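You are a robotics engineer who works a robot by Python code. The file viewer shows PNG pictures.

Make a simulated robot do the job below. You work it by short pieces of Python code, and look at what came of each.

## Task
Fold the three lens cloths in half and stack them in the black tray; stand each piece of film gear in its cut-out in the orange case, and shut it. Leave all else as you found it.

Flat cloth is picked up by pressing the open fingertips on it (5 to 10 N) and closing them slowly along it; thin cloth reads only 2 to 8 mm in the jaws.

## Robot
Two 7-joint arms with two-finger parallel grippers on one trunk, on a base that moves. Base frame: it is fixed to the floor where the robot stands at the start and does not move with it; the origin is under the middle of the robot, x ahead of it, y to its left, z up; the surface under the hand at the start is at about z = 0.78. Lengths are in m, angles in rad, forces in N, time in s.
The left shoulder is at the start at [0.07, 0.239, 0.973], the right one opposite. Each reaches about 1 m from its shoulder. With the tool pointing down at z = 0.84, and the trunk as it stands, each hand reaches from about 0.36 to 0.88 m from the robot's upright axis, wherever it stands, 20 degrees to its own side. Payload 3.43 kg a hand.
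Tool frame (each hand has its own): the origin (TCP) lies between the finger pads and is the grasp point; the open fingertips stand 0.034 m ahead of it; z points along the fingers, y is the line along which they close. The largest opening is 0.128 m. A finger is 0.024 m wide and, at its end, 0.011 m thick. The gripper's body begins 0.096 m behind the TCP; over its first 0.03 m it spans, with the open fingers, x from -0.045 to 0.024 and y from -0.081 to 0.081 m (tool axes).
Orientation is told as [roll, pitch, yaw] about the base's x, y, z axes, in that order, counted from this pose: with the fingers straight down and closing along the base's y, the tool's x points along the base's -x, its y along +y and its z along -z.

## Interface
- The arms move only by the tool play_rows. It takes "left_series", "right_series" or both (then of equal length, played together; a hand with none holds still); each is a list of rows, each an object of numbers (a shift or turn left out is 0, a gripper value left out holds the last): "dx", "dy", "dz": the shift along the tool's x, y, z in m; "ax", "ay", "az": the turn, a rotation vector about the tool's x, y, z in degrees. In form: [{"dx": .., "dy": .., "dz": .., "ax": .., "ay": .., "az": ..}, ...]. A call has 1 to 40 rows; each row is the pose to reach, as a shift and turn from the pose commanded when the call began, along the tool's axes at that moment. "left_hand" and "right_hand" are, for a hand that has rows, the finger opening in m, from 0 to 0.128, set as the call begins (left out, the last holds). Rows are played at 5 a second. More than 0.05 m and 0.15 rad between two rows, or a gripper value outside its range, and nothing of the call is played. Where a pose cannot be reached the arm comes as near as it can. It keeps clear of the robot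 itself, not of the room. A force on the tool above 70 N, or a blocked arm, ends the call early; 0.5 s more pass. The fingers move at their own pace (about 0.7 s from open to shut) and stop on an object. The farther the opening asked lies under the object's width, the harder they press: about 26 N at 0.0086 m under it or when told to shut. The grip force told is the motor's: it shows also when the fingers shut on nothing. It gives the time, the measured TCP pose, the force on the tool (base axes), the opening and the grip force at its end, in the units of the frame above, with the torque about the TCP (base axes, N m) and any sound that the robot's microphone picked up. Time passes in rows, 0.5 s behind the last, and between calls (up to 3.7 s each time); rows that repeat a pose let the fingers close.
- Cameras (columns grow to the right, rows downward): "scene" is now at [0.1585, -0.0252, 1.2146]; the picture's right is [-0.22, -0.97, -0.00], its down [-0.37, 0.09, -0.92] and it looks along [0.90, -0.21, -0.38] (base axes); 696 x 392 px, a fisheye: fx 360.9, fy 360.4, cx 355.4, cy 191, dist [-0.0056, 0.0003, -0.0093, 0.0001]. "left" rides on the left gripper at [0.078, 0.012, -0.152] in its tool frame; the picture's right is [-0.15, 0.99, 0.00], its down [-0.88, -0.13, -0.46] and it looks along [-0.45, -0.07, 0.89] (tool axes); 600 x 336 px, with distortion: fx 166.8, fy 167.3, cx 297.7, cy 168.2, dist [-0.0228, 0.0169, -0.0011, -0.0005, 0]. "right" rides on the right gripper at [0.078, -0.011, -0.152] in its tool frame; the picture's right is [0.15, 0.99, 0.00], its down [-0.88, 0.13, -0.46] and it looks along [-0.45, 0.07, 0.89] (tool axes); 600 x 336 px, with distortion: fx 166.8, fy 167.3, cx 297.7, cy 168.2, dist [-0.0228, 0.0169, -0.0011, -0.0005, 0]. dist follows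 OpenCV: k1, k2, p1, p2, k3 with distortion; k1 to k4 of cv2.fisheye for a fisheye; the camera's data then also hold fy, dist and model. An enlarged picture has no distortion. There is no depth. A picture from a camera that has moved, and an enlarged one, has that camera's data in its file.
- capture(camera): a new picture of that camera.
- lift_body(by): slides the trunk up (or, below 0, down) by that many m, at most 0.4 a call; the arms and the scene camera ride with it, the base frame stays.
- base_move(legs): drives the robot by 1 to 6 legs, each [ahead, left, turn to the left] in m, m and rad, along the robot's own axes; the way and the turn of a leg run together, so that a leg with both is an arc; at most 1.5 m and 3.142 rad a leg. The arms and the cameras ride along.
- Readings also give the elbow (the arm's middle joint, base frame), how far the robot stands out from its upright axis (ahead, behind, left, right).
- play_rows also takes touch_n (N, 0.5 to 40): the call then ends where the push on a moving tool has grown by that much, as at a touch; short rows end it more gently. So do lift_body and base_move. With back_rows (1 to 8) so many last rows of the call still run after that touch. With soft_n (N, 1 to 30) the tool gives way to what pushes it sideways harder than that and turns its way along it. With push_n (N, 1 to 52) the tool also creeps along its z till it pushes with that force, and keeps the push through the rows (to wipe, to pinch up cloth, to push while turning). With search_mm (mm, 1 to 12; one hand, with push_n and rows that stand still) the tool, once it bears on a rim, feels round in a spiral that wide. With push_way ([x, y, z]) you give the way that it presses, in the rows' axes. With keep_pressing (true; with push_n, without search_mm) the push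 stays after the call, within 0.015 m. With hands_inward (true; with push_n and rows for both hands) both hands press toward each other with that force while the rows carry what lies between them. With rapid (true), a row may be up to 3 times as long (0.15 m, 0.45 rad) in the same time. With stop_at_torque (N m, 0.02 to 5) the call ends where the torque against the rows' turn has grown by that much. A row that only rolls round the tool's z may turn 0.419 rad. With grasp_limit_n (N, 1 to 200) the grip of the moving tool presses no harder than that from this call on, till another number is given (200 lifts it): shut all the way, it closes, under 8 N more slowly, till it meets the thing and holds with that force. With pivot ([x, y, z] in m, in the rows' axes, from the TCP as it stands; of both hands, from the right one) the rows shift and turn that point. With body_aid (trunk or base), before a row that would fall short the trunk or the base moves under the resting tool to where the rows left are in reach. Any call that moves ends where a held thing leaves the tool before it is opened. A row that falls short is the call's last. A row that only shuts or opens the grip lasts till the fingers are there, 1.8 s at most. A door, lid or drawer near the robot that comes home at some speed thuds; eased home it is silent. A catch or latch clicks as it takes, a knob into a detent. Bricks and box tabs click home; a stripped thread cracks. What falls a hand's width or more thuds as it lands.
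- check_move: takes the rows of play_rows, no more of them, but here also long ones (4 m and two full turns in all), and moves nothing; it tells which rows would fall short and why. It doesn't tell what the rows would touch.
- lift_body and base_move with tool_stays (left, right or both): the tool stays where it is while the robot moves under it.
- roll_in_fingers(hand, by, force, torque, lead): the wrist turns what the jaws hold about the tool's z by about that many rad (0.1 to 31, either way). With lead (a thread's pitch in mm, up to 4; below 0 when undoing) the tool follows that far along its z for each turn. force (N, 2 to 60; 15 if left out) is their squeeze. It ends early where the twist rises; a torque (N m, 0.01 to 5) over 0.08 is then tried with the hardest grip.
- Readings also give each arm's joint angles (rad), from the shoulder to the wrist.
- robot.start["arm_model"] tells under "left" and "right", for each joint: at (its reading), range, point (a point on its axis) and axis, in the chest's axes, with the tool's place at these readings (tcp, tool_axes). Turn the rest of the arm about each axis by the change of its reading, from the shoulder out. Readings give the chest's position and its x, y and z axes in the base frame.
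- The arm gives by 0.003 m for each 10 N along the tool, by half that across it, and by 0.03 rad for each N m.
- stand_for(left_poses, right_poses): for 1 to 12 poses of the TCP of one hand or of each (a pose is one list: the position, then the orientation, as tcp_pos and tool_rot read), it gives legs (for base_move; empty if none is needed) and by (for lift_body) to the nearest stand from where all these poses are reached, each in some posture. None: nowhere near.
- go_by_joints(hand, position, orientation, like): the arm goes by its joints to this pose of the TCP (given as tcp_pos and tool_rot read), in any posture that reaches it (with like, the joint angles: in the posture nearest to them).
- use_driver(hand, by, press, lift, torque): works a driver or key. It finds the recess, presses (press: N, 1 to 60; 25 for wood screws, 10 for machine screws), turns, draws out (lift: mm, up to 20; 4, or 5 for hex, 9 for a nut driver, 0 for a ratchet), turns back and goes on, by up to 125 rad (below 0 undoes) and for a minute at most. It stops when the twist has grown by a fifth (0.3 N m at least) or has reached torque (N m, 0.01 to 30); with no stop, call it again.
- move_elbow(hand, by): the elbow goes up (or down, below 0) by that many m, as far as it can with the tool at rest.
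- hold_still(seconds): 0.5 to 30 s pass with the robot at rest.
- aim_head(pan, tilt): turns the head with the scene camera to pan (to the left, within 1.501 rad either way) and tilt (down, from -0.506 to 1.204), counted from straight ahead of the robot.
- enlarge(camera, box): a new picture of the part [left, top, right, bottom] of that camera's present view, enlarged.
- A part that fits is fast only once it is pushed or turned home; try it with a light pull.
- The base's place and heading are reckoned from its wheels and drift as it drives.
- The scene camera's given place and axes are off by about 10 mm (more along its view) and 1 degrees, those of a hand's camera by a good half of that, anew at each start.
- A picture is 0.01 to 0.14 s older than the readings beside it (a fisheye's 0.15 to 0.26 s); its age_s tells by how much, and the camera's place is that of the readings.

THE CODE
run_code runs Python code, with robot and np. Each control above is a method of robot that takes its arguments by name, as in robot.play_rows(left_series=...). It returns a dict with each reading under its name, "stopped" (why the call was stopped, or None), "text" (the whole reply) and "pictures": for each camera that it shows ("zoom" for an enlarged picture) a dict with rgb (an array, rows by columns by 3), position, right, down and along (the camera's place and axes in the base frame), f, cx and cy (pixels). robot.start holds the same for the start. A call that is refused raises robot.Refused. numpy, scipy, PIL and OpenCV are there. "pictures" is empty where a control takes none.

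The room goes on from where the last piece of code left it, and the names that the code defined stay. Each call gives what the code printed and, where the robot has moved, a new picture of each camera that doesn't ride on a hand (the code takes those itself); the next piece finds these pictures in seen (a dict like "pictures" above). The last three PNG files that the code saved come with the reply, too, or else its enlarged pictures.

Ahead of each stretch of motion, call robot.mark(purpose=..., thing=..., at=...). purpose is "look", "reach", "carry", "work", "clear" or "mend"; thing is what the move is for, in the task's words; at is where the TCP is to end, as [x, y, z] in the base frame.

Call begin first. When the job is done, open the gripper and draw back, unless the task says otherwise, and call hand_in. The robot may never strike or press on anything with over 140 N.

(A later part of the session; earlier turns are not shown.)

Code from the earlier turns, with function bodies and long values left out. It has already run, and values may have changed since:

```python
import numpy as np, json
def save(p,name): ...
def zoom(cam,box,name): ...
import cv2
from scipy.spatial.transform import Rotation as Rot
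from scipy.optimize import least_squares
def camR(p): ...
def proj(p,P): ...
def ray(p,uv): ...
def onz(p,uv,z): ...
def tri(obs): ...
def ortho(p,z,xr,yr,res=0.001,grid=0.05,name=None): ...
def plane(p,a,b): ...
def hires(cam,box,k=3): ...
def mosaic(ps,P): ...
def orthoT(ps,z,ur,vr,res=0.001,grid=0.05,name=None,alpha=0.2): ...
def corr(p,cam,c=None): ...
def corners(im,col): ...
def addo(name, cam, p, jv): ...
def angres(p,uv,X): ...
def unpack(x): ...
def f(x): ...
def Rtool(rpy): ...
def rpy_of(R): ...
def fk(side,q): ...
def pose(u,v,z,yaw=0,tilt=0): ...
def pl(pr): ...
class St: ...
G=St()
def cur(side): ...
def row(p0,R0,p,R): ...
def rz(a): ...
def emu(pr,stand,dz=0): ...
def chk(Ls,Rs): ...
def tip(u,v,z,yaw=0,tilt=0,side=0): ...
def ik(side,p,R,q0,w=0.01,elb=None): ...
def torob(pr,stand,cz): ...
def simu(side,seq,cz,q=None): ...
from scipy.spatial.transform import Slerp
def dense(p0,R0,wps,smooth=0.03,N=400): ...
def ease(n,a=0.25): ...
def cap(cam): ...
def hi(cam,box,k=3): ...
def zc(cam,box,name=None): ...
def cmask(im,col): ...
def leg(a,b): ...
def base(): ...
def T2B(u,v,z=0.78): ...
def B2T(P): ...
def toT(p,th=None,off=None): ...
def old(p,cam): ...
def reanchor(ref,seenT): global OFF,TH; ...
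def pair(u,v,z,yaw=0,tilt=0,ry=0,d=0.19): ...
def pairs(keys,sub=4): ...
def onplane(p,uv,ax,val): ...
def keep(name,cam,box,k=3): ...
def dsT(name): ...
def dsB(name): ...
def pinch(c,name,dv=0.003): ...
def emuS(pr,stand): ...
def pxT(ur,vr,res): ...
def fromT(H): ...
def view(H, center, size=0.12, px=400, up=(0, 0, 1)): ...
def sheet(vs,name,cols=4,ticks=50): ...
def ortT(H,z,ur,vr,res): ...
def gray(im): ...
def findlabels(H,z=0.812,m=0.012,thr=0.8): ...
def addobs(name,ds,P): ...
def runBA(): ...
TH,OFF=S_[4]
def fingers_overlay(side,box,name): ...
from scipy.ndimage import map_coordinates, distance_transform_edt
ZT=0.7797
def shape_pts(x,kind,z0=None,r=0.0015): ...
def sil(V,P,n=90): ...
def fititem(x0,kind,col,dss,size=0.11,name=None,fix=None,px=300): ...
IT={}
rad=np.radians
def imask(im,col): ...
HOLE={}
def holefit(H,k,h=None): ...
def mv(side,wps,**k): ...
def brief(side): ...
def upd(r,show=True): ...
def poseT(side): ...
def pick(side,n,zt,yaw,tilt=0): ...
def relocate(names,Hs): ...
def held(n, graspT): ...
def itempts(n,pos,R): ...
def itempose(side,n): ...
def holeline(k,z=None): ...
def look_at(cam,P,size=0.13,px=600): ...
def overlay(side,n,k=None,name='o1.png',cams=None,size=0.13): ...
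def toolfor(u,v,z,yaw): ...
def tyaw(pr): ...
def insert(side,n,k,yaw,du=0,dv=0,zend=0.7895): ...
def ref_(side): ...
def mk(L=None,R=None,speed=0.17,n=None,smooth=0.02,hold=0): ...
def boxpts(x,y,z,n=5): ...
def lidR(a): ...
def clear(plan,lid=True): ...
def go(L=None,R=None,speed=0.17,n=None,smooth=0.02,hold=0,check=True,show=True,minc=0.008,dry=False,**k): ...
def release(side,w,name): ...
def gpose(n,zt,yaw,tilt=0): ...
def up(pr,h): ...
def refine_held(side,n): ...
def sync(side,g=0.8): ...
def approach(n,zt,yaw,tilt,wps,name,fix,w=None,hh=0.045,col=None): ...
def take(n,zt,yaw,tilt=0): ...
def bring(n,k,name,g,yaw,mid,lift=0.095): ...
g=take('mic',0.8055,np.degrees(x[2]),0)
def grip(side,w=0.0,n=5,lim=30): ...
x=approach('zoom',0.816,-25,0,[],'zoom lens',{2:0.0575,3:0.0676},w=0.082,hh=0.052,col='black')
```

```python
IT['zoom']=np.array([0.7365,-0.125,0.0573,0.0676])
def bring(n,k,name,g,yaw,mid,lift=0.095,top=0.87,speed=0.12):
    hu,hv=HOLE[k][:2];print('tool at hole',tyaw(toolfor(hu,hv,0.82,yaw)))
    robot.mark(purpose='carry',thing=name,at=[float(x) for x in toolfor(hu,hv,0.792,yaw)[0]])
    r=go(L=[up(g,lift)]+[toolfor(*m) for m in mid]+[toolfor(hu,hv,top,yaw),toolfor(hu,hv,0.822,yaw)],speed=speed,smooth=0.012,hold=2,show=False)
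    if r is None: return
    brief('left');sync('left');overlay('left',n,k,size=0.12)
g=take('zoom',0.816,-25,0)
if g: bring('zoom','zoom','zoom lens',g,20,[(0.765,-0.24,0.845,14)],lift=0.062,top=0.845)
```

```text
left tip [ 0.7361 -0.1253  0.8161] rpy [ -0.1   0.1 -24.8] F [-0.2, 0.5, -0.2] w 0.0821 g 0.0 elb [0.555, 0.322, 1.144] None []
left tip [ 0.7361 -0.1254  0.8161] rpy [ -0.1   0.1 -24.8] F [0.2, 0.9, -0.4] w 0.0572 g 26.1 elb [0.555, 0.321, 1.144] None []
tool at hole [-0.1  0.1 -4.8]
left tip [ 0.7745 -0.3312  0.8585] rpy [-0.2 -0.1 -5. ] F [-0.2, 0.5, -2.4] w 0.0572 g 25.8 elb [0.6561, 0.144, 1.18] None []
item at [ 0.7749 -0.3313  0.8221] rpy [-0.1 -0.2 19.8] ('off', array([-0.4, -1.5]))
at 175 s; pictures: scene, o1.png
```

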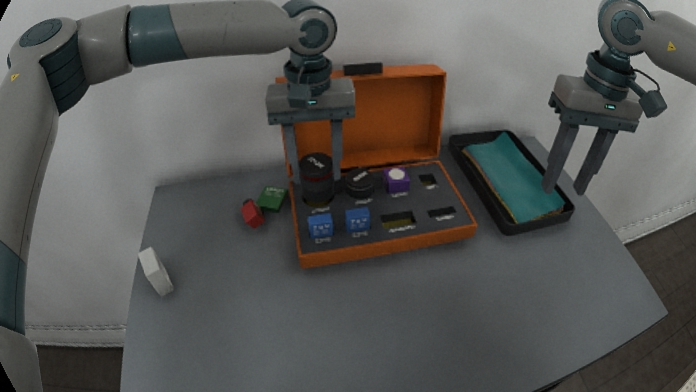

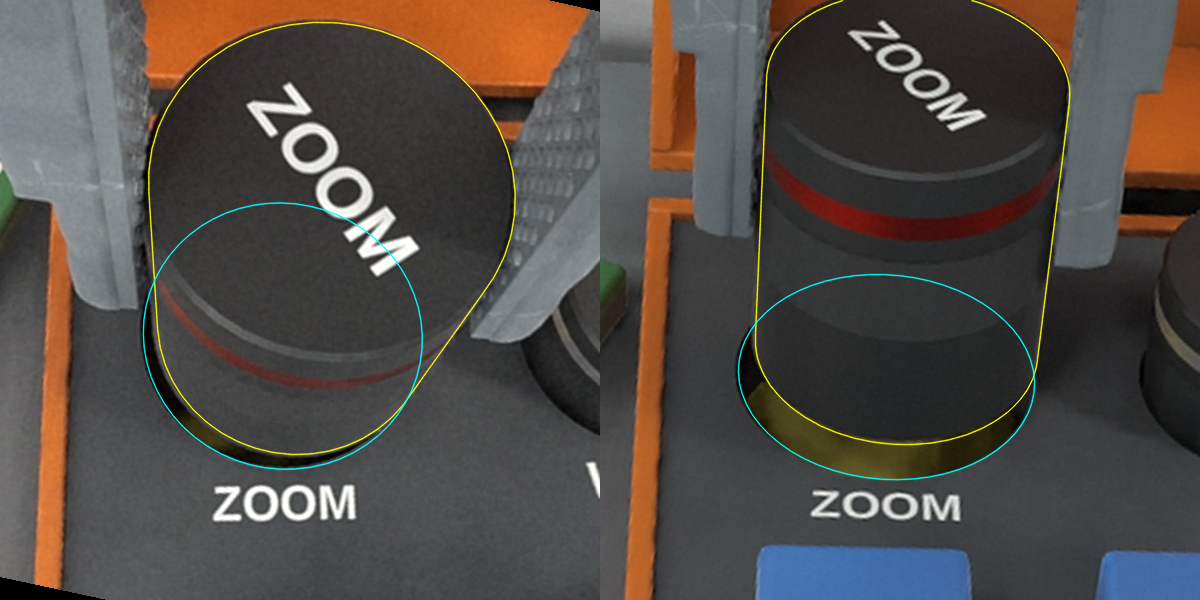

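```python
z=insert('left','zoom','zoom',20,du=0.0002,dv=0.0003)
if z<0.7945:
    release('left',0.067,'zoom lens')
    r=go(L=[tip(0.7753,-0.33,0.875,-5)],speed=0.12,show=False)
    x=approach('charger',0.815,np.degrees(IT['charger'][2])-90,0,[tip(0.735,-0.24,0.895,-22)],'charger',{3:0.0549,4:0.0283,5:0.0632},w=0.08,hh=0.048)
    zc('scene',[280,150,480,280],'z1.png')
```

```text
left tip [ 0.7754 -0.3287  0.8291] rpy [-0.2 -0.1 -5. ] F [-0.5, 0.5, -1.9] w 0.0572 g 25.6 elb [0.66, 0.146, 1.162] stopped in row 7 (left hand): the force on the tool changed by as much as was asked; the commanded pose now lies on the row's line, as far along as the tool got []
item bottom [ 0.7758 -0.3288  0.7927]
left tip [ 0.7752 -0.3295  0.8293] rpy [-0.1 -0.1 -5. ] F [-0.2, 0.3, 0.2] w 0.0672 g 0.0 elb [0.66, 0.145, 1.162] None []
left tip [ 0.6519 -0.0315  0.8639] rpy [  0.    0.1 -63.6] F [0.5, -0.2, -0.4] w 0.0802 g 0.0 elb [0.45, 0.397, 1.136] None []
charger [ 0.6531 -0.032  26.6143  0.0549  0.0283  0.0632] med res mm 0.29
shift mm [ 0.4 -0. ]
at 182 s; pictures: scene, o1.png, z1.png
```

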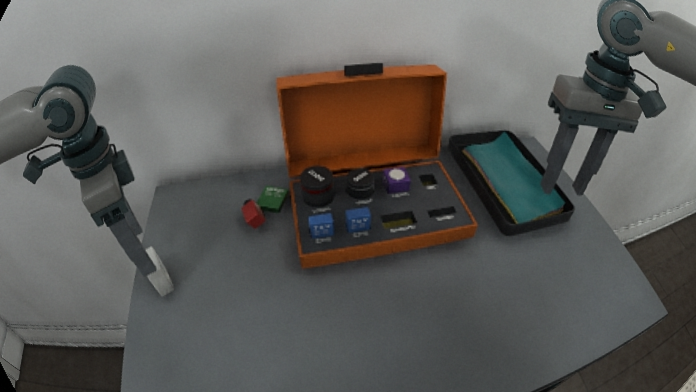

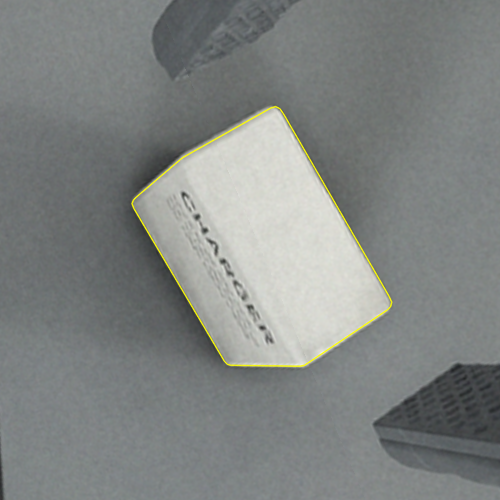

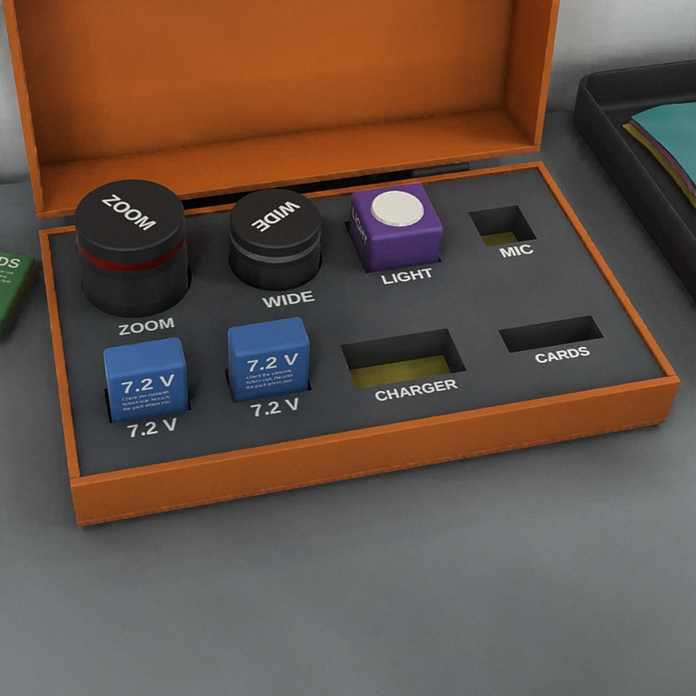

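```python
IT['charger']=x
g=take('charger',0.815,np.degrees(x[2])-90,0)
if g: bring('charger','charger','charger',g,90,[(0.645,-0.22,0.85,60),(0.65,-0.41,0.856,88)],lift=0.055,top=0.855,speed=0.14)
```

```text
left tip [ 0.6522 -0.0315  0.8147] rpy [ -0.1   0.2 -63.2] F [-0.2, 0.6, -0.2] w 0.0802 g 0.0 elb [0.455, 0.398, 1.119] None []
left tip [ 0.6529 -0.0315  0.815 ] rpy [ -0.1   0.3 -63.1] F [0.1, 0.7, -0.1] w 0.0551 g 26.3 elb [0.455, 0.397, 1.119] None []
tool at hole [-0.   0.3  0. ]
left tip [ 0.6874 -0.4582  0.8572] rpy [-0.1  0.4  0.1] F [0.4, 0.6, -1.3] w 0.0551 g 25.7 elb [0.674, 0.03, 1.187] None []
item at [ 0.6879 -0.4582  0.8219] rpy [ 0.1  0.1 90.1] ('off', array([ 0.5, -1.4]))
at 189 s; pictures: scene, o1.png
```

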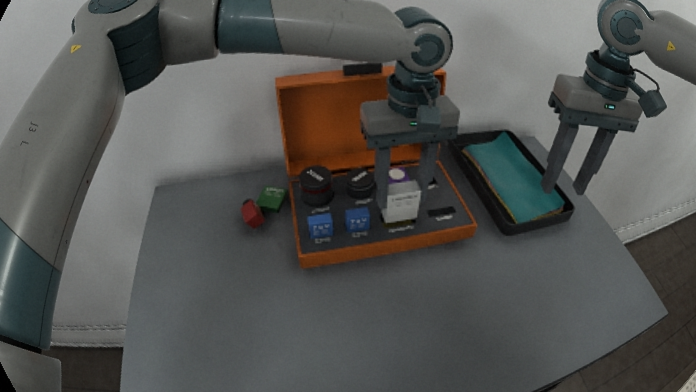

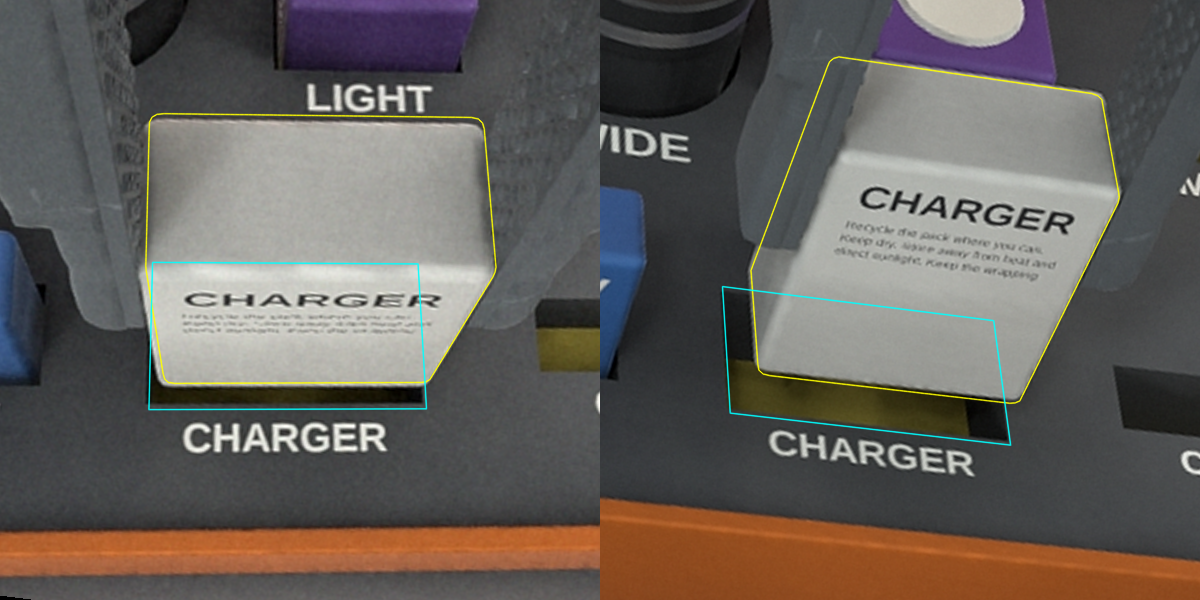

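```python
z=insert('left','charger','charger',90,du=0.0013)
if z<0.7945: release('left',0.064,'charger')
keep('Ln','left',[380,60,600,230],4);keep('Sn','scene',[200,160,310,260],5)
def fit6(n,x0,dss,col,size=0.11,px=400):
    Vs=[];Ds=[]
    for ds in dss:
        V=view(dsT(ds),x0[:3],size,px,up=(1,0,0.3));m=imask(V['rgb'],col)
        if m is None: continue
        Vs.append(V);Ds.append((distance_transform_edt(~m)-distance_transform_edt(m)+np.where(m,0.5,-0.5))*size/px)
    def PR(x):
        R=Rot.from_euler('ZXY',[x[3],x[4],x[5]]).as_matrix()@Rot.from_euler('y',np.pi/2).as_matrix()@rz(np.pi/2)
        return x[:3]-R[:,2]*IT[n][-1]/2,R
    def f(x): 
        P=itempts(n,*PR(x));return np.concatenate([map_coordinates(D,sil(V,P).T[::-1],order=1,mode='nearest')/0.0005 for V,D in zip(Vs,Ds)]+[[(P[:,2].min()-ZT)/0.0003]])
    sc=[.001]*3+[.03]*3
    s=least_squares(f,x0,loss='soft_l1',x_scale=sc);s=least_squares(f,s.x,loss='cauchy',x_scale=sc)
    for V in Vs:
        V['rgb']=V['rgb'].copy();cv2.polylines(V['rgb'],[np.round(sil(V,itempts(n,*PR(s.x)),200)*16).astype(np.int32)],True,(255,255,0),1,cv2.LINE_AA,4)
    print(n,'centre',np.round(s.x[:3],4),'bearing,roll,pitch',np.round(np.degrees(s.x[3:]),1),'res',round(np.median(np.abs(s.fun))*.5,2));return s.x,PR(s.x),Vs
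xm,Pm,V1=fit6('mic',np.array([0.768,-0.205,0.798,rad(15),rad(-35),0]),['Lm','Sm','tmp','Sn'],'red')
xc,Pc,V2=fit6('cards',np.array([0.81,-0.241,0.786,rad(-24),0,0]),['Lm','Sm','Sn','Sn'],'green')
sheet(V1+V2,'o1.png',4,0)
```

```text
left tip [ 0.688  -0.4563  0.8278] rpy [-0.1  0.4  0.1] F [0.6, -0.3, 0.8] w 0.0551 g 25.8 elb [0.678, 0.031, 1.168] stopped in row 7 (left hand): the force on the tool changed by as much as was asked; the commanded pose now lies on the row's line, as far along as the tool got []
item bottom [ 0.6885 -0.4563  0.7925]
left tip [ 0.688  -0.4561  0.8278] rpy [-0.   0.5  0.1] F [0.6, -0.2, -0.4] w 0.0643 g 0.1 elb [0.678, 0.031, 1.168] None []
mic centre [ 0.7654 -0.2044  0.7997] bearing,roll,pitch [ 12.3 -29.   -4.8] res 0.49
cards centre [ 0.8141 -0.2398  0.7851] bearing,roll,pitch [-24.7  -1.3   0.4] res 0.3
at 192 s; pictures: scene, o1.png
```

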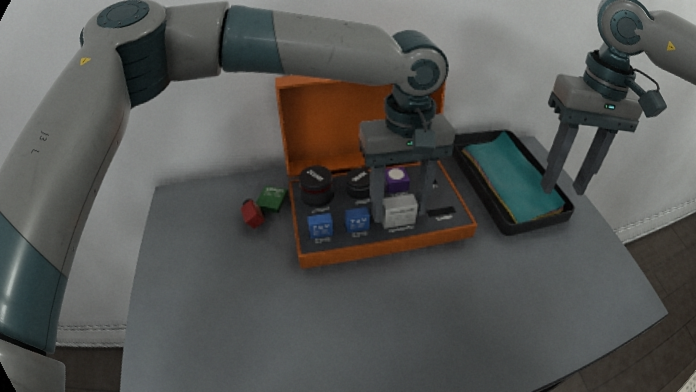

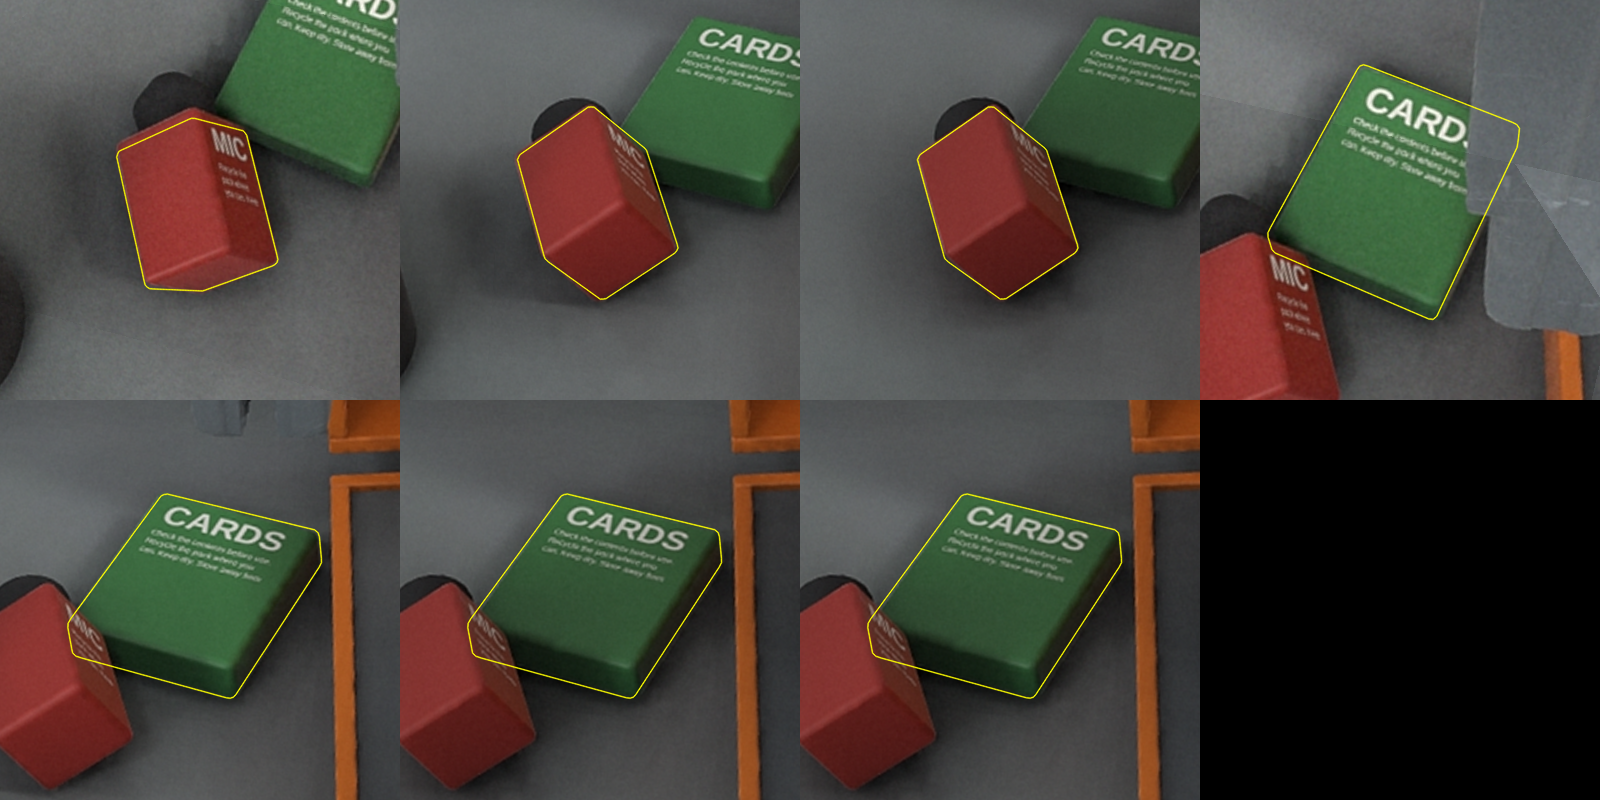

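```python
def lying_grasp(PR,h,depth,theta,ydir=None):
    # fingertip centre h above the item's foot, depth past its middle plane; hand leaning theta toward the item's top
    pos,R=PR;a=R[:,2];c=[R[:,0],-R[:,0],R[:,1],-R[:,1]];n=max(c,key=lambda w:w[2])
    t=np.radians(theta);z=-(n*np.cos(t)+a*np.sin(t));x=-(a*np.cos(t)-n*np.sin(t));y=np.cross(z,x)
    tp=pos+a*h-n*depth;Rt=np.stack([x,y,z],1)
    return T2B(*(tp-z*0.034)),rz(TH)@Rt
def back(pr,d): return (pr[0]-pr[1][:,2]*d,pr[1])
g=lying_grasp(Pm,0.018,0.002,0);print(tyaw(g))
go(L=[tip(0.688,-0.456,0.875,0)],speed=0.12,show=False)
robot.mark(purpose='mend',thing='mic',at=[float(x) for x in g[0]])
r=go(L=[tip(0.72,-0.30,0.895,8,0,-12),back(g,0.08),back(g,0.042)],speed=0.15,smooth=0.015,hold=1,show=False,left_hand=0.042);brief('left');sync('left')
keep('Lo','left',[220,70,400,200],4);keep('So','scene',[200,160,310,260],5)
xm,Pm,V1=fit6('mic',xm,['Lo','So','Sn'],'red');xc,Pc,V2=fit6('cards',xc,['Lo','So','Sn'],'green')
sheet(V1+V2,'o1.png',3,0)
```

```text
[-29.1  -4.2  14.6]
left tip [ 0.7567 -0.1856  0.8353] rpy [-29.   -4.3  14.6] F [-0.2, 0.1, -0.4] w 0.0421 g 0.0 elb [0.501, 0.371, 1.11] None []
mic centre [ 0.7645 -0.2045  0.8008] bearing,roll,pitch [ 13.5 -27.8  -4.7] res 0.35
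cards centre [ 0.8144 -0.2413  0.7845] bearing,roll,pitch [-23.3  27.2  14.8] res 2.09
at 196 s; pictures: scene, o1.png
```

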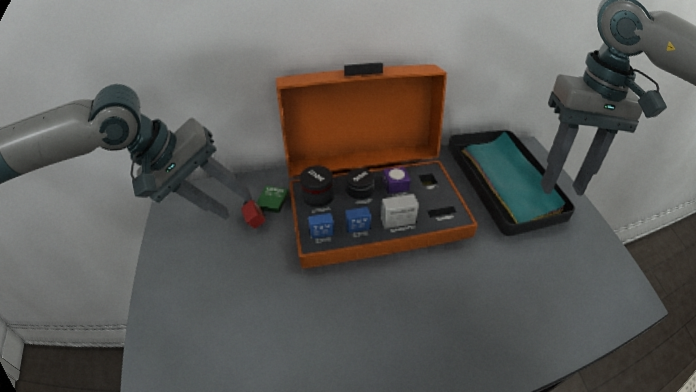

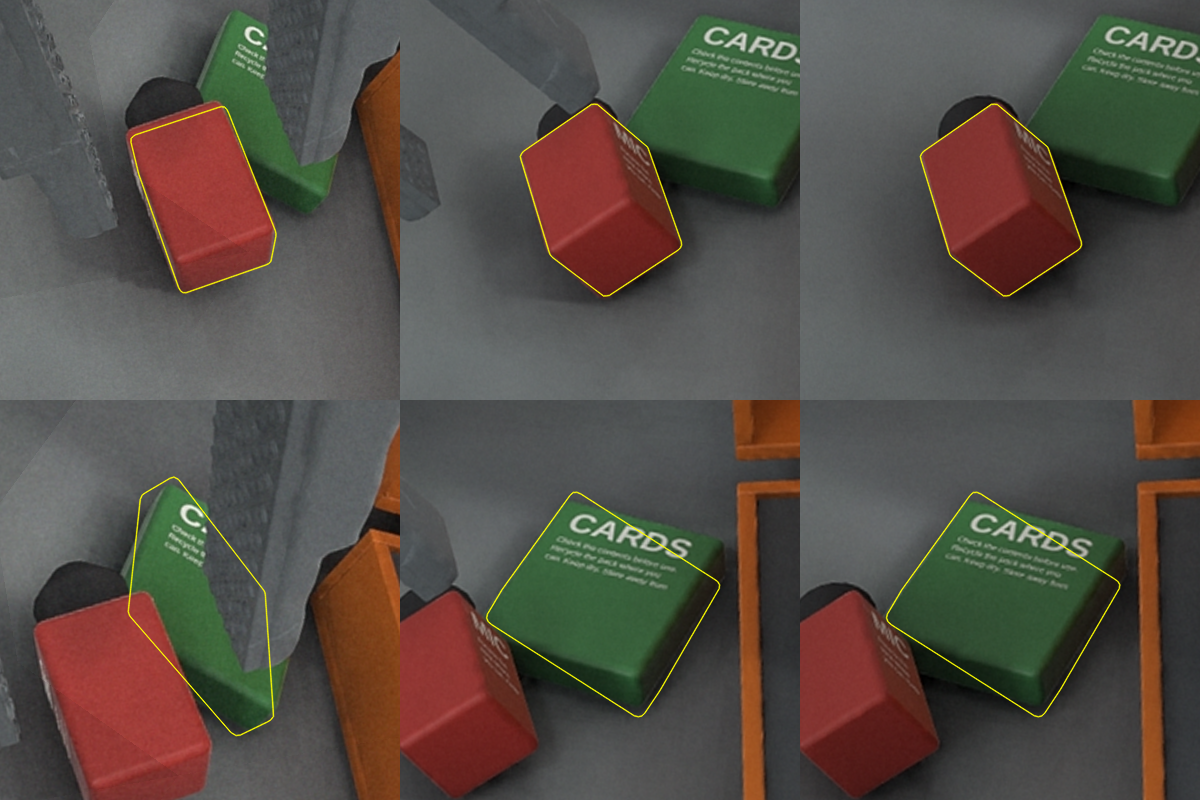

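```python
xm[1]+=0.0005
g=lying_grasp((Pm[0]+[0.0005,0.0005,0],Pm[1]),0.019,0.002,0)
r=go(L=[back(g,0.025),g],speed=0.025,smooth=0.004,show=False,touch_n=4);brief('left')
def heldfull(PR,side='left'):
    p,R=poseT(side);pos,Ri=R.T@(PR[0]-p),R.T@PR[1]
    k=np.argmax(np.abs(Ri[1,:2]));a=Ri[:,k];Q=Rot.from_rotvec(np.cross(a,[0,np.sign(a[1]),0])).as_matrix()
    c=pos+Ri[:,2]*0.02;Ri=Q@Ri;c[1]=0;return c-Ri[:,2]*0.02,Ri
def toolat(PR):
    t,Ri=G.held;R=PR[1]@Ri.T;return T2B(*(PR[0]-R@t)),rz(TH)@R
def flatpose(n,u,v,bearing,dz=0,thick=None):
    # item lying with its centre at (u,v), same face up as it is held
    t,Ri=G.held;c=[(0,1),(0,-1),(1,1),(1,-1)];k,s=max(c,key=lambda q:-Ri[2,q[0]]*q[1])
    a=rz(np.radians(bearing))[:,0];R=np.zeros((3,3));R[:,2]=a;R[:,k]=[0,0,s];R[:,1-k]=np.cross(a,R[:,0]) if k==0 else np.cross(R[:,1],a)
    th=IT[n][3+k] if thick is None else thick
    return np.array([u,v,ZT+th/2+dz])-a*IT[n][-1]/2,R
if not r['stopped']:
    grip('left',n=2);G.held=heldfull((Pm[0]+[0.0005,0.0005,0],Pm[1]))
    for (u,v,b) in((0.60,-0.15,30),(0.56,-0.2,30),(0.56,-0.2,45),(0.6,-0.12,15),(0.55,-0.3,20)):
        F=flatpose('mic',u,v,b);g2=lying_grasp(F,0.026,0.003,45)
        print(u,v,b,tyaw(toolat(F)),tyaw(g2),chk([back(g,0.05),toolat(flatpose('mic',u,v,b,0.03)),toolat(F),g2,up(g2,0.06),tip(0.62,-0.35,0.88,10,0),tip(0.775,-0.545,0.87,0,45),tip(0.775,-0.545,0.822,0,45)],None)[:200],clear([g2]))
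```

```text
left tip [ 0.7652 -0.2053  0.7996] rpy [-27.8  -4.2  15.5] F [-0.3, 0.3, -0.3] w 0.0421 g 0.0 elb [0.527, 0.353, 1.1] None []
left tip [ 0.7651 -0.2054  0.7993] rpy [-27.8  -4.1  15.5] F [-0.5, -0.2, 0.0] w 0.027 g 26.2 elb [0.528, 0.352, 1.1] None []
0.6 -0.15 30 [ 0.   0.2 30. ] [-0. 45. 30.] every row is in reach (np.float64(0.148), np.float64(0.061))
0.56 -0.2 30 [ 0.   0.2 30. ] [-0. 45. 30.] every row is in reach (np.float64(0.129), np.float64(0.101))
0.56 -0.2 45 [ 0.   0.2 45. ] [ 0. 45. 45.] every row is in reach (np.float64(0.167), np.float64(0.134))
0.6 -0.12 15 [ 0.   0.2 15. ] [ 0. 45. 15.] every row is in reach (np.float64(0.137), np.float64(0.045))
0.55 -0.3 20 [ 0.   0.2 20. ] [ 0. 45. 20.] every row is in reach (np.float64(0.041), np.float64(0.099))
at 199 s; pictures: scene
```

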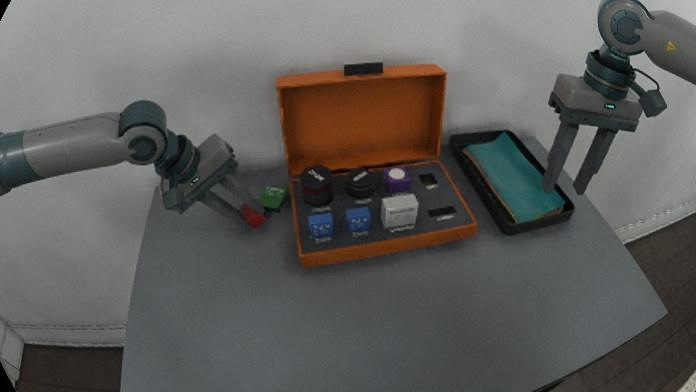

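```python
SP=(0.585,-0.17,30)
robot.mark(purpose='mend',thing='mic',at=[float(x) for x in toolat(flatpose('mic',*SP))[0]])
r=go(L=[up(back(g,0.01),0.022),toolat(flatpose('mic',*SP,0.028)),toolat(flatpose('mic',*SP,0.008))],speed=0.11,smooth=0.01,show=False);brief('left');sync('left')
if r and not r['stopped']:
    overlay('left','mic',size=0.11)
```

```text
left tip [ 0.5847 -0.1706  0.7989] rpy [-0.1  0.1 29.9] F [-0.1, 0.1, -1.0] w 0.027 g 26.0 elb [0.58, 0.293, 1.151] None []
item at [ 0.5679 -0.1803  0.8008] rpy [ 90.    0.1 119.9]
at 201 s; pictures: scene, o1.png
```

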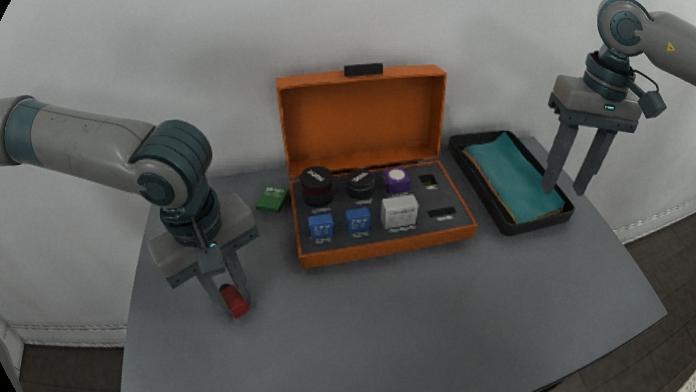

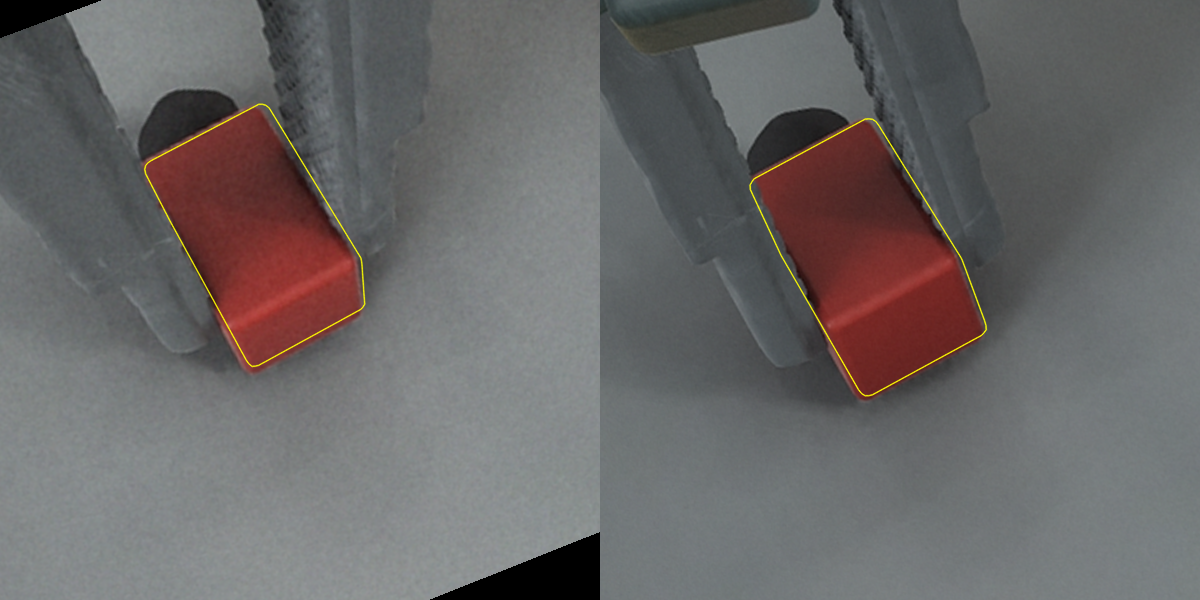

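```python
r=go(L=[toolat(flatpose('mic',*SP,-0.003))],speed=0.02,touch_n=4,show=False);brief('left')
upd(robot.play_rows(left_series=[{'dz':0.0}]*2,left_hand=0.044),False);brief('left')
IT['mic'][5]=0.0412
keep('Lp','left',[220,70,400,200],4);keep('Sp','scene',[185,250,290,350],5)
xm,Pm,V1=fit6('mic',np.array([SP[0],SP[1],ZT+0.0135,rad(30),0,0]),['Lp','Sp'],'red');sheet(V1,'o1.png',2,0)
```

```text
left tip [ 0.5848 -0.1707  0.796 ] rpy [-0.1  0.1 29.9] F [-0.1, 0.7, -1.3] w 0.027 g 26.4 elb [0.581, 0.293, 1.148] stopped in row 3 (left hand): the force on the tool changed by as much as was asked; the commanded pose now lies on the row's line, as far along as the tool got []
left tip [ 0.5855 -0.1707  0.7957] rpy [ 0.   0.2 29.9] F [-0.3, 0.6, -0.3] w 0.044 g 0.2 elb [0.581, 0.293, 1.148] None []
mic centre [ 0.584  -0.17    0.7954] bearing,roll,pitch [30.   0.7  1.2] res 0.15
at 203 s; pictures: scene, o1.png
```

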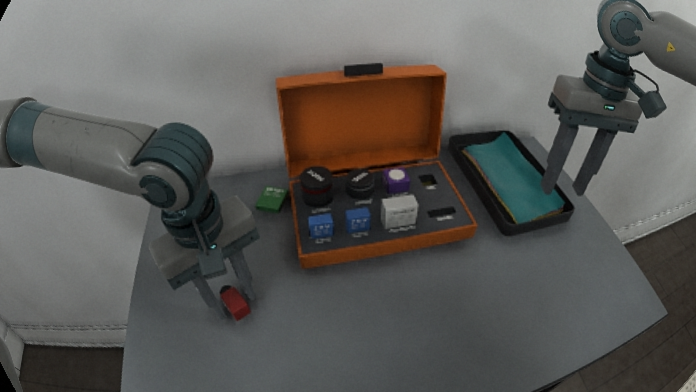

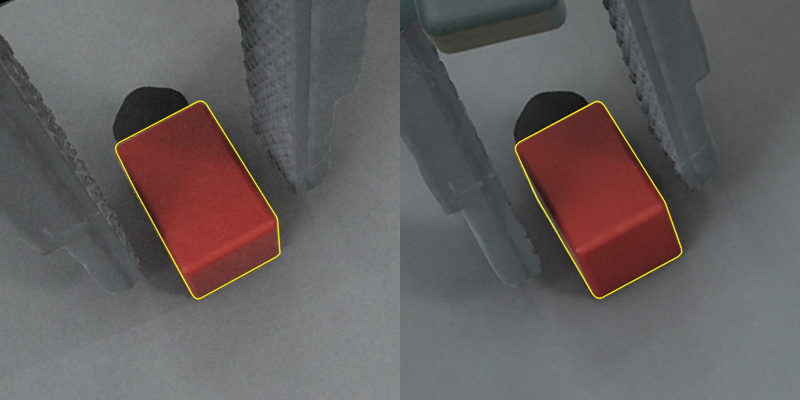

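```python
def fitflat(n,x0,dss,col,size=0.11,px=400):
    Vs=[];Ds=[];zc_=ZT+IT[n][4]/2
    for ds in dss:
        V=view(dsT(ds),[x0[0],x0[1],zc_],size,px,up=(1,0,0.3));m=imask(V['rgb'],col)
        Vs.append(V);Ds.append((distance_transform_edt(~m)-distance_transform_edt(m)+np.where(m,0.5,-0.5))*size/px)
    def PR(x):
        R=rz(x[2])@Rot.from_euler('y',np.pi/2).as_matrix()@rz(np.pi/2);return np.array([x[0],x[1],zc_])-R[:,2]*IT[n][-1]/2,R
    def f(x):
        P=itempts(n,*PR(x));return np.concatenate([map_coordinates(D,sil(V,P).T[::-1],order=1,mode='nearest')/0.0005 for V,D in zip(Vs,Ds)])
    s=least_squares(f,x0,loss='soft_l1',x_scale=[.001,.001,.03]);s=least_squares(f,s.x,loss='cauchy',x_scale=[.001,.001,.03])
    for V in Vs:
        V['rgb']=V['rgb'].copy();cv2.polylines(V['rgb'],[np.round(sil(V,itempts(n,*PR(s.x)),200)*16).astype(np.int32)],True,(255,255,0),1,cv2.LINE_AA,4)
    print(n,np.round(s.x[:2],4),round(np.degrees(s.x[2]),1),'res',round(np.median(np.abs(s.fun))*.5,2));return s.x,PR(s.x),Vs
xf,Pm,V1=fitflat('mic',[0.585,-0.17,rad(30)],['Lp','Sp'],'red')
g2=lying_grasp(Pm,0.026,0.003,45)
robot.mark(purpose='mend',thing='mic',at=[float(x) for x in g2[0]])
wp=[lying_grasp(Pm,0.02+0.006*k,-0.003,45*k) for k in(0.2,0.4,0.6,0.8,1.0)]
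r=go(L=wp,n=11,smooth=0.004,show=False);brief('left');sync('left')
r=go(L=[g2],speed=0.015,touch_n=4,show=False);brief('left')
keep('Lq','left',[220,70,400,200],4)
xf2,Pm2,V2=fitflat('mic',xf,['Lq','Lp','Sp'],'red');sheet(V2,'o1.png',3,0)
```

```text
mic [ 0.585  -0.1697] 30.3 res 0.2
left tip [ 0.5899 -0.1661  0.7965] rpy [ 0.1 44.8 30.3] F [-0.7, 0.1, 0.0] w 0.044 g 0.0 elb [0.529, 0.352, 1.06] None []
left tip [ 0.5893 -0.1671  0.7903] rpy [ 0.2 44.7 30.4] F [-0.1, -0.3, 0.0] w 0.044 g 0.1 elb [0.53, 0.351, 1.057] None []
mic [ 0.5849 -0.1699] 30.0 res 0.29
at 207 s; pictures: scene, o1.png
```

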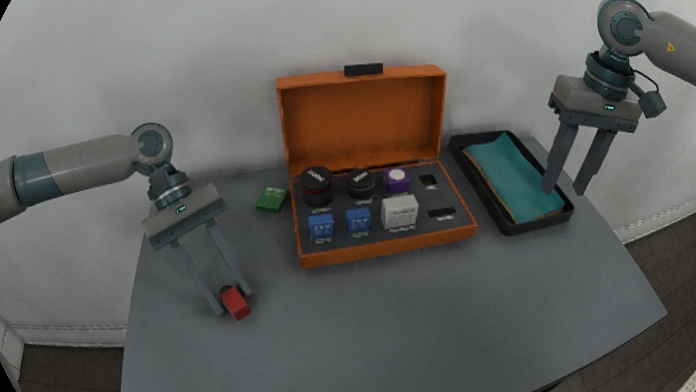

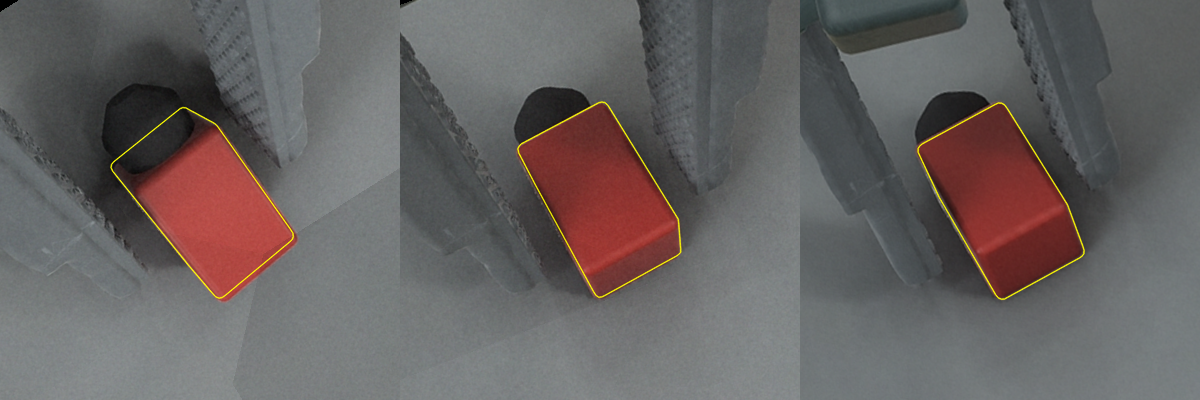

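```python
grip('left',n=2);G.held=heldfull(Pm2)
hu,hv=HOLE['mic'][:2];hu+=0.0008
ys=[y for y in(0,90,180,-90) if abs(tyaw(toolfor(hu,hv,0.82,y))[2])<20];yw=ys[0];print(yw,tyaw(toolfor(hu,hv,0.82,yw)))
robot.mark(purpose='carry',thing='mic',at=[float(x) for x in toolfor(hu,hv,0.792,yw)[0]])
def itemwp(c,R0,R1,k,n):
    R=Slerp([0,1],Rot.from_matrix([R0,R1]))(k).as_matrix();return toolat((np.array(c)-R[:,2]*IT[n][-1]/2,R))
R0=itempose('left','mic')[1];R1=rz(rad(yw))
wp=[itemwp((0.585,-0.17,0.825),R0,R1,0.0,'mic'),itemwp((0.585,-0.25,0.835),R0,R1,0.25,'mic'),itemwp((0.59,-0.35,0.85),R0,R1,0.5,'mic'),itemwp((0.61,-0.46,0.865),R0,R1,0.75,'mic'),itemwp((0.67,-0.545,0.87),R0,R1,0.95,'mic'),toolfor(hu,hv,0.845,yw),toolfor(hu,hv,0.822,yw)]
r=go(L=wp,R=[tip(0.57,-0.79,0.96,-20)],speed=0.125,smooth=0.012,hold=2,show=False);brief('left');brief('right');sync('left');sync('right')
overlay('left','mic','mic',size=0.1);
```

```text
left tip [ 0.5894 -0.1674  0.7906] rpy [ 0.2 44.7 30.5] F [-0.6, 0.2, -0.4] w 0.027 g 26.1 elb [0.531, 0.351, 1.062] None []
90 [ -0.  -45.3   0. ]
left tip [ 0.7786 -0.5456  0.8485] rpy [  0.  -45.3  -0. ] F [0.8, -0.1, -1.0] w 0.027 g 25.9 elb [0.651, -0.1, 1.198] None []
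right tip [ 0.5694 -0.7904  0.9595] rpy [  0.1  -0.3 -19.8] F [-0.3, 0.4, 0.4] w 0.0491 g 0.1 elb [0.45, -0.831, 1.187] None []
item at [ 0.7759 -0.5456  0.8227] rpy [-0. -0. 90.] ('off', array([ 0.6, -0.7]))
at 214 s; pictures: scene, o1.png
```

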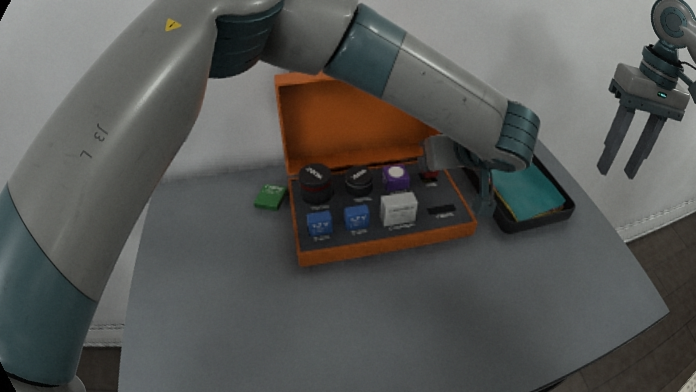

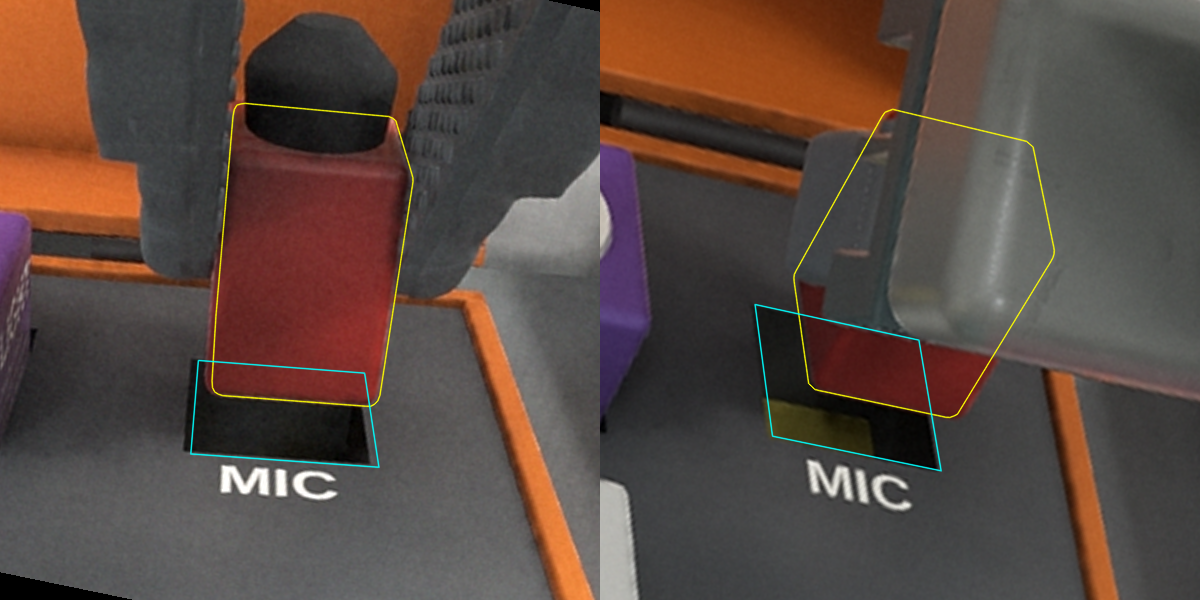

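```python
z=insert('left','mic','mic',90,du=0.0002,dv=0.0006,zend=0.796)
overlay('left','mic','mic',size=0.1);
```

```text
left tip [ 0.7788 -0.5448  0.8219] rpy [  0.  -45.3  -0. ] F [1.5, 0.2, -1.4] w 0.027 g 26.2 elb [0.661, -0.097, 1.168] None []
item bottom [ 0.7761 -0.5448  0.7961]
item at [ 0.7761 -0.5448  0.7961] rpy [-0. -0. 90.] ('off', array([0.8, 0.1]))
at 216 s; pictures: scene, o1.png
```

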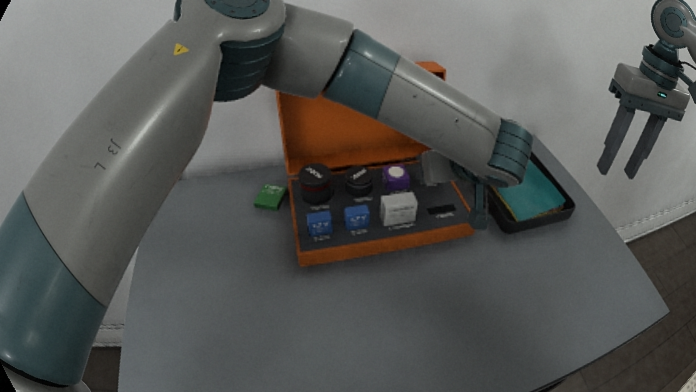

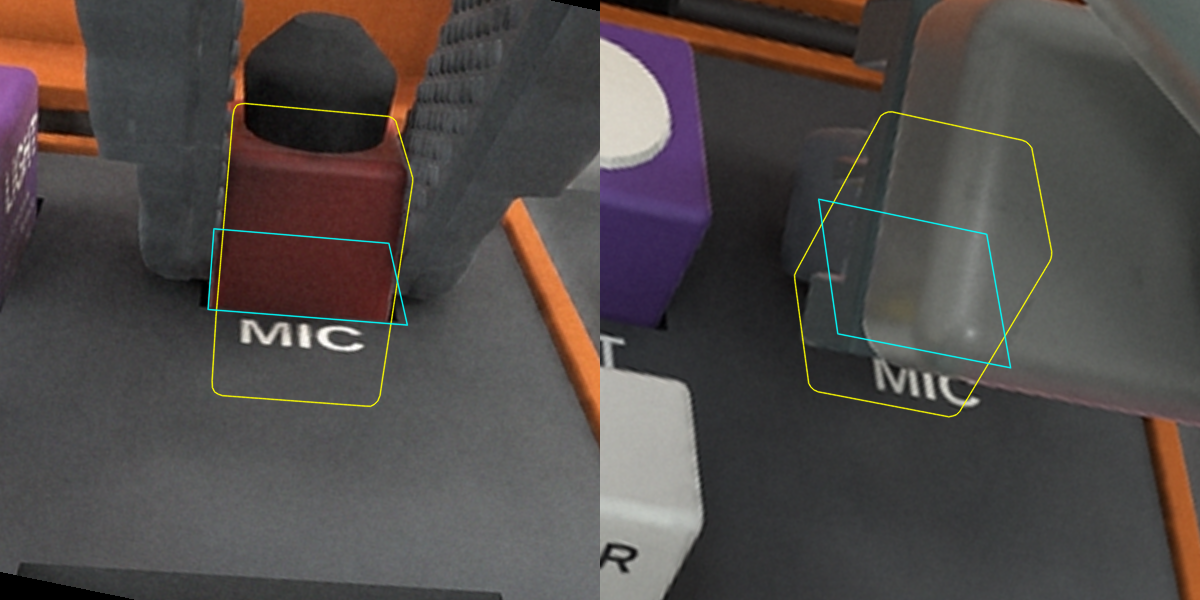

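```python
release('left',0.04,'mic')
zc('left',[250,110,370,177],'l.png')
go(L=[tip(0.755,-0.545,0.875,0,42)],speed=0.12,show=False);brief('left')
xcf,Pc,V=fitflat('cards',[0.814,-0.24,rad(-24.7)],['Sn','So'],'green')
g=lying_grasp(Pc,0.010,0.0052,0);print(tyaw(g))
robot.mark(purpose='mend',thing='cards',at=[float(x) for x in g[0]])
r=go(L=[tip(0.735,-0.42,0.905,-8,25),tip(0.77,-0.26,0.895,-22,2),up(g,0.075),up(g,0.045)],speed=0.17,smooth=0.015,hold=1,show=False,left_hand=0.059);brief('left');sync('left')
keep('Lr','left',[220,90,400,210],4);keep('Sr','scene',[220,160,320,250],5)
xcf,Pc,V=fitflat('cards',xcf,['Lr','Sr'],'green');sheet(V,'o1.png',2,0)
orthoT(dsB('Lr'),0.8135,(0.74,0.86),(-0.32,-0.18),res=0.0002,grid=0.01,name='o2.png');
```

```text
left tip [ 0.7786 -0.5446  0.8219] rpy [  0.1 -45.3  -0. ] F [1.1, 0.1, -0.3] w 0.04 g 0.1 elb [0.661, -0.097, 1.168] None []
left tip [ 0.7545 -0.5447  0.8748] rpy [ -0.4 -42.1   0.2] F [0.7, 0.0, -0.9] w 0.04 g 0.1 elb [0.653, -0.087, 1.205] None []
cards [ 0.8129 -0.2403] -24.4 res 0.33
[ -0.   -0.  -24.4]
left tip [ 0.7948 -0.2319  0.8267] rpy [  0.1  -0.1 -24.2] F [-0.4, -0.4, -0.1] w 0.0589 g 0.0 elb [0.626, 0.226, 1.151] None []
cards [ 0.8134 -0.2405] -24.1 res 0.24
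at 220 s; pictures: scene, l.png, o1.png, o2.png
```

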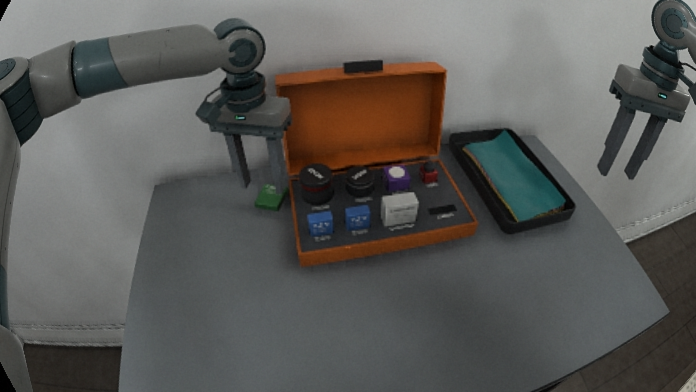

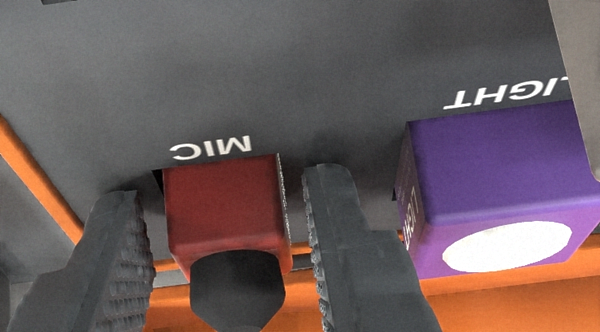

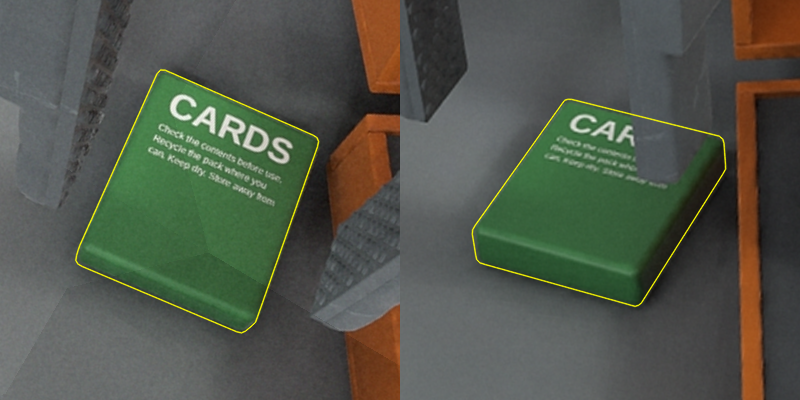

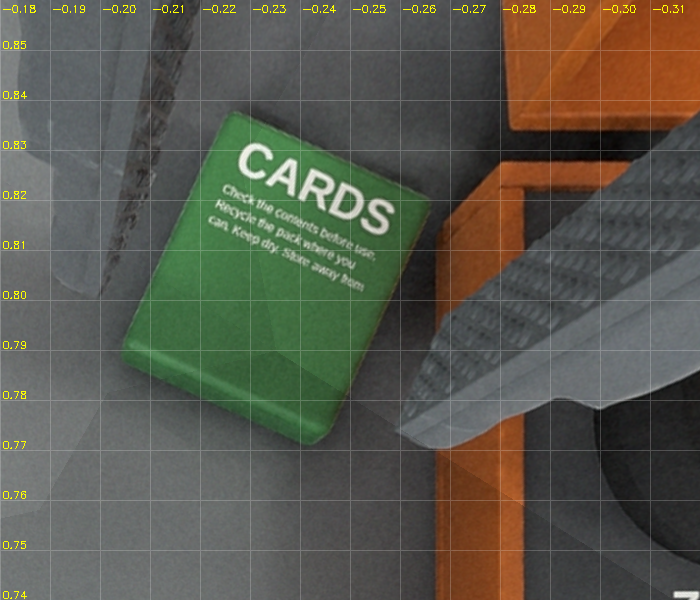

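```python
g=lying_grasp(Pc,0.006,0.0048,0);g=(g[0]+g[1][:,1]*0.001,g[1])
r=go(L=[up(g,0.034),g],speed=0.025,smooth=0.003,show=False,touch_n=4,left_hand=0.0555);brief('left')
zc('left',[230,100,390,190],'l.png');zc('scene',[225,160,315,250],'z1.png')
if r and not r['stopped']:
    grip('left',n=2);G.held=heldfull(Pc)
    for (u,v,b) in((0.585,-0.17,30),(0.6,-0.16,20)):
        F=flatpose('cards',u,v,b);g2=lying_grasp(F,0.04,-0.003,45)
        print(u,v,b,tyaw(toolat(F)),tyaw(g2),chk([up(g,0.02),toolat(F),g2,up(g2,0.06),tip(0.62,-0.35,0.88,10,0),tip(0.687,-0.539,0.87,0,45),tip(0.687,-0.539,0.83,0,45)],None)[:200],clear([g2]))
```

```text
left tip [ 0.7921 -0.2301  0.7811] rpy [  0.1   0.  -24.2] F [-0.8, 0.3, 0.3] w 0.0559 g 0.1 elb [0.63, 0.227, 1.125] None []
left tip [ 0.792  -0.2294  0.7813] rpy [  0.2   0.1 -24.2] F [-0.9, 0.4, -0.1] w 0.0489 g 26.4 elb [0.63, 0.227, 1.125] None []
0.585 -0.17 30 [ 0.   0.1 30. ] [-0. 45. 30.] every row is in reach (np.float64(0.139), np.float64(0.072))
0.6 -0.16 20 [ 0.   0.1 20. ] [ 0. 45. 20.] every row is in reach (np.float64(0.114), np.float64(0.045))
at 224 s; pictures: scene, l.png, z1.png
```

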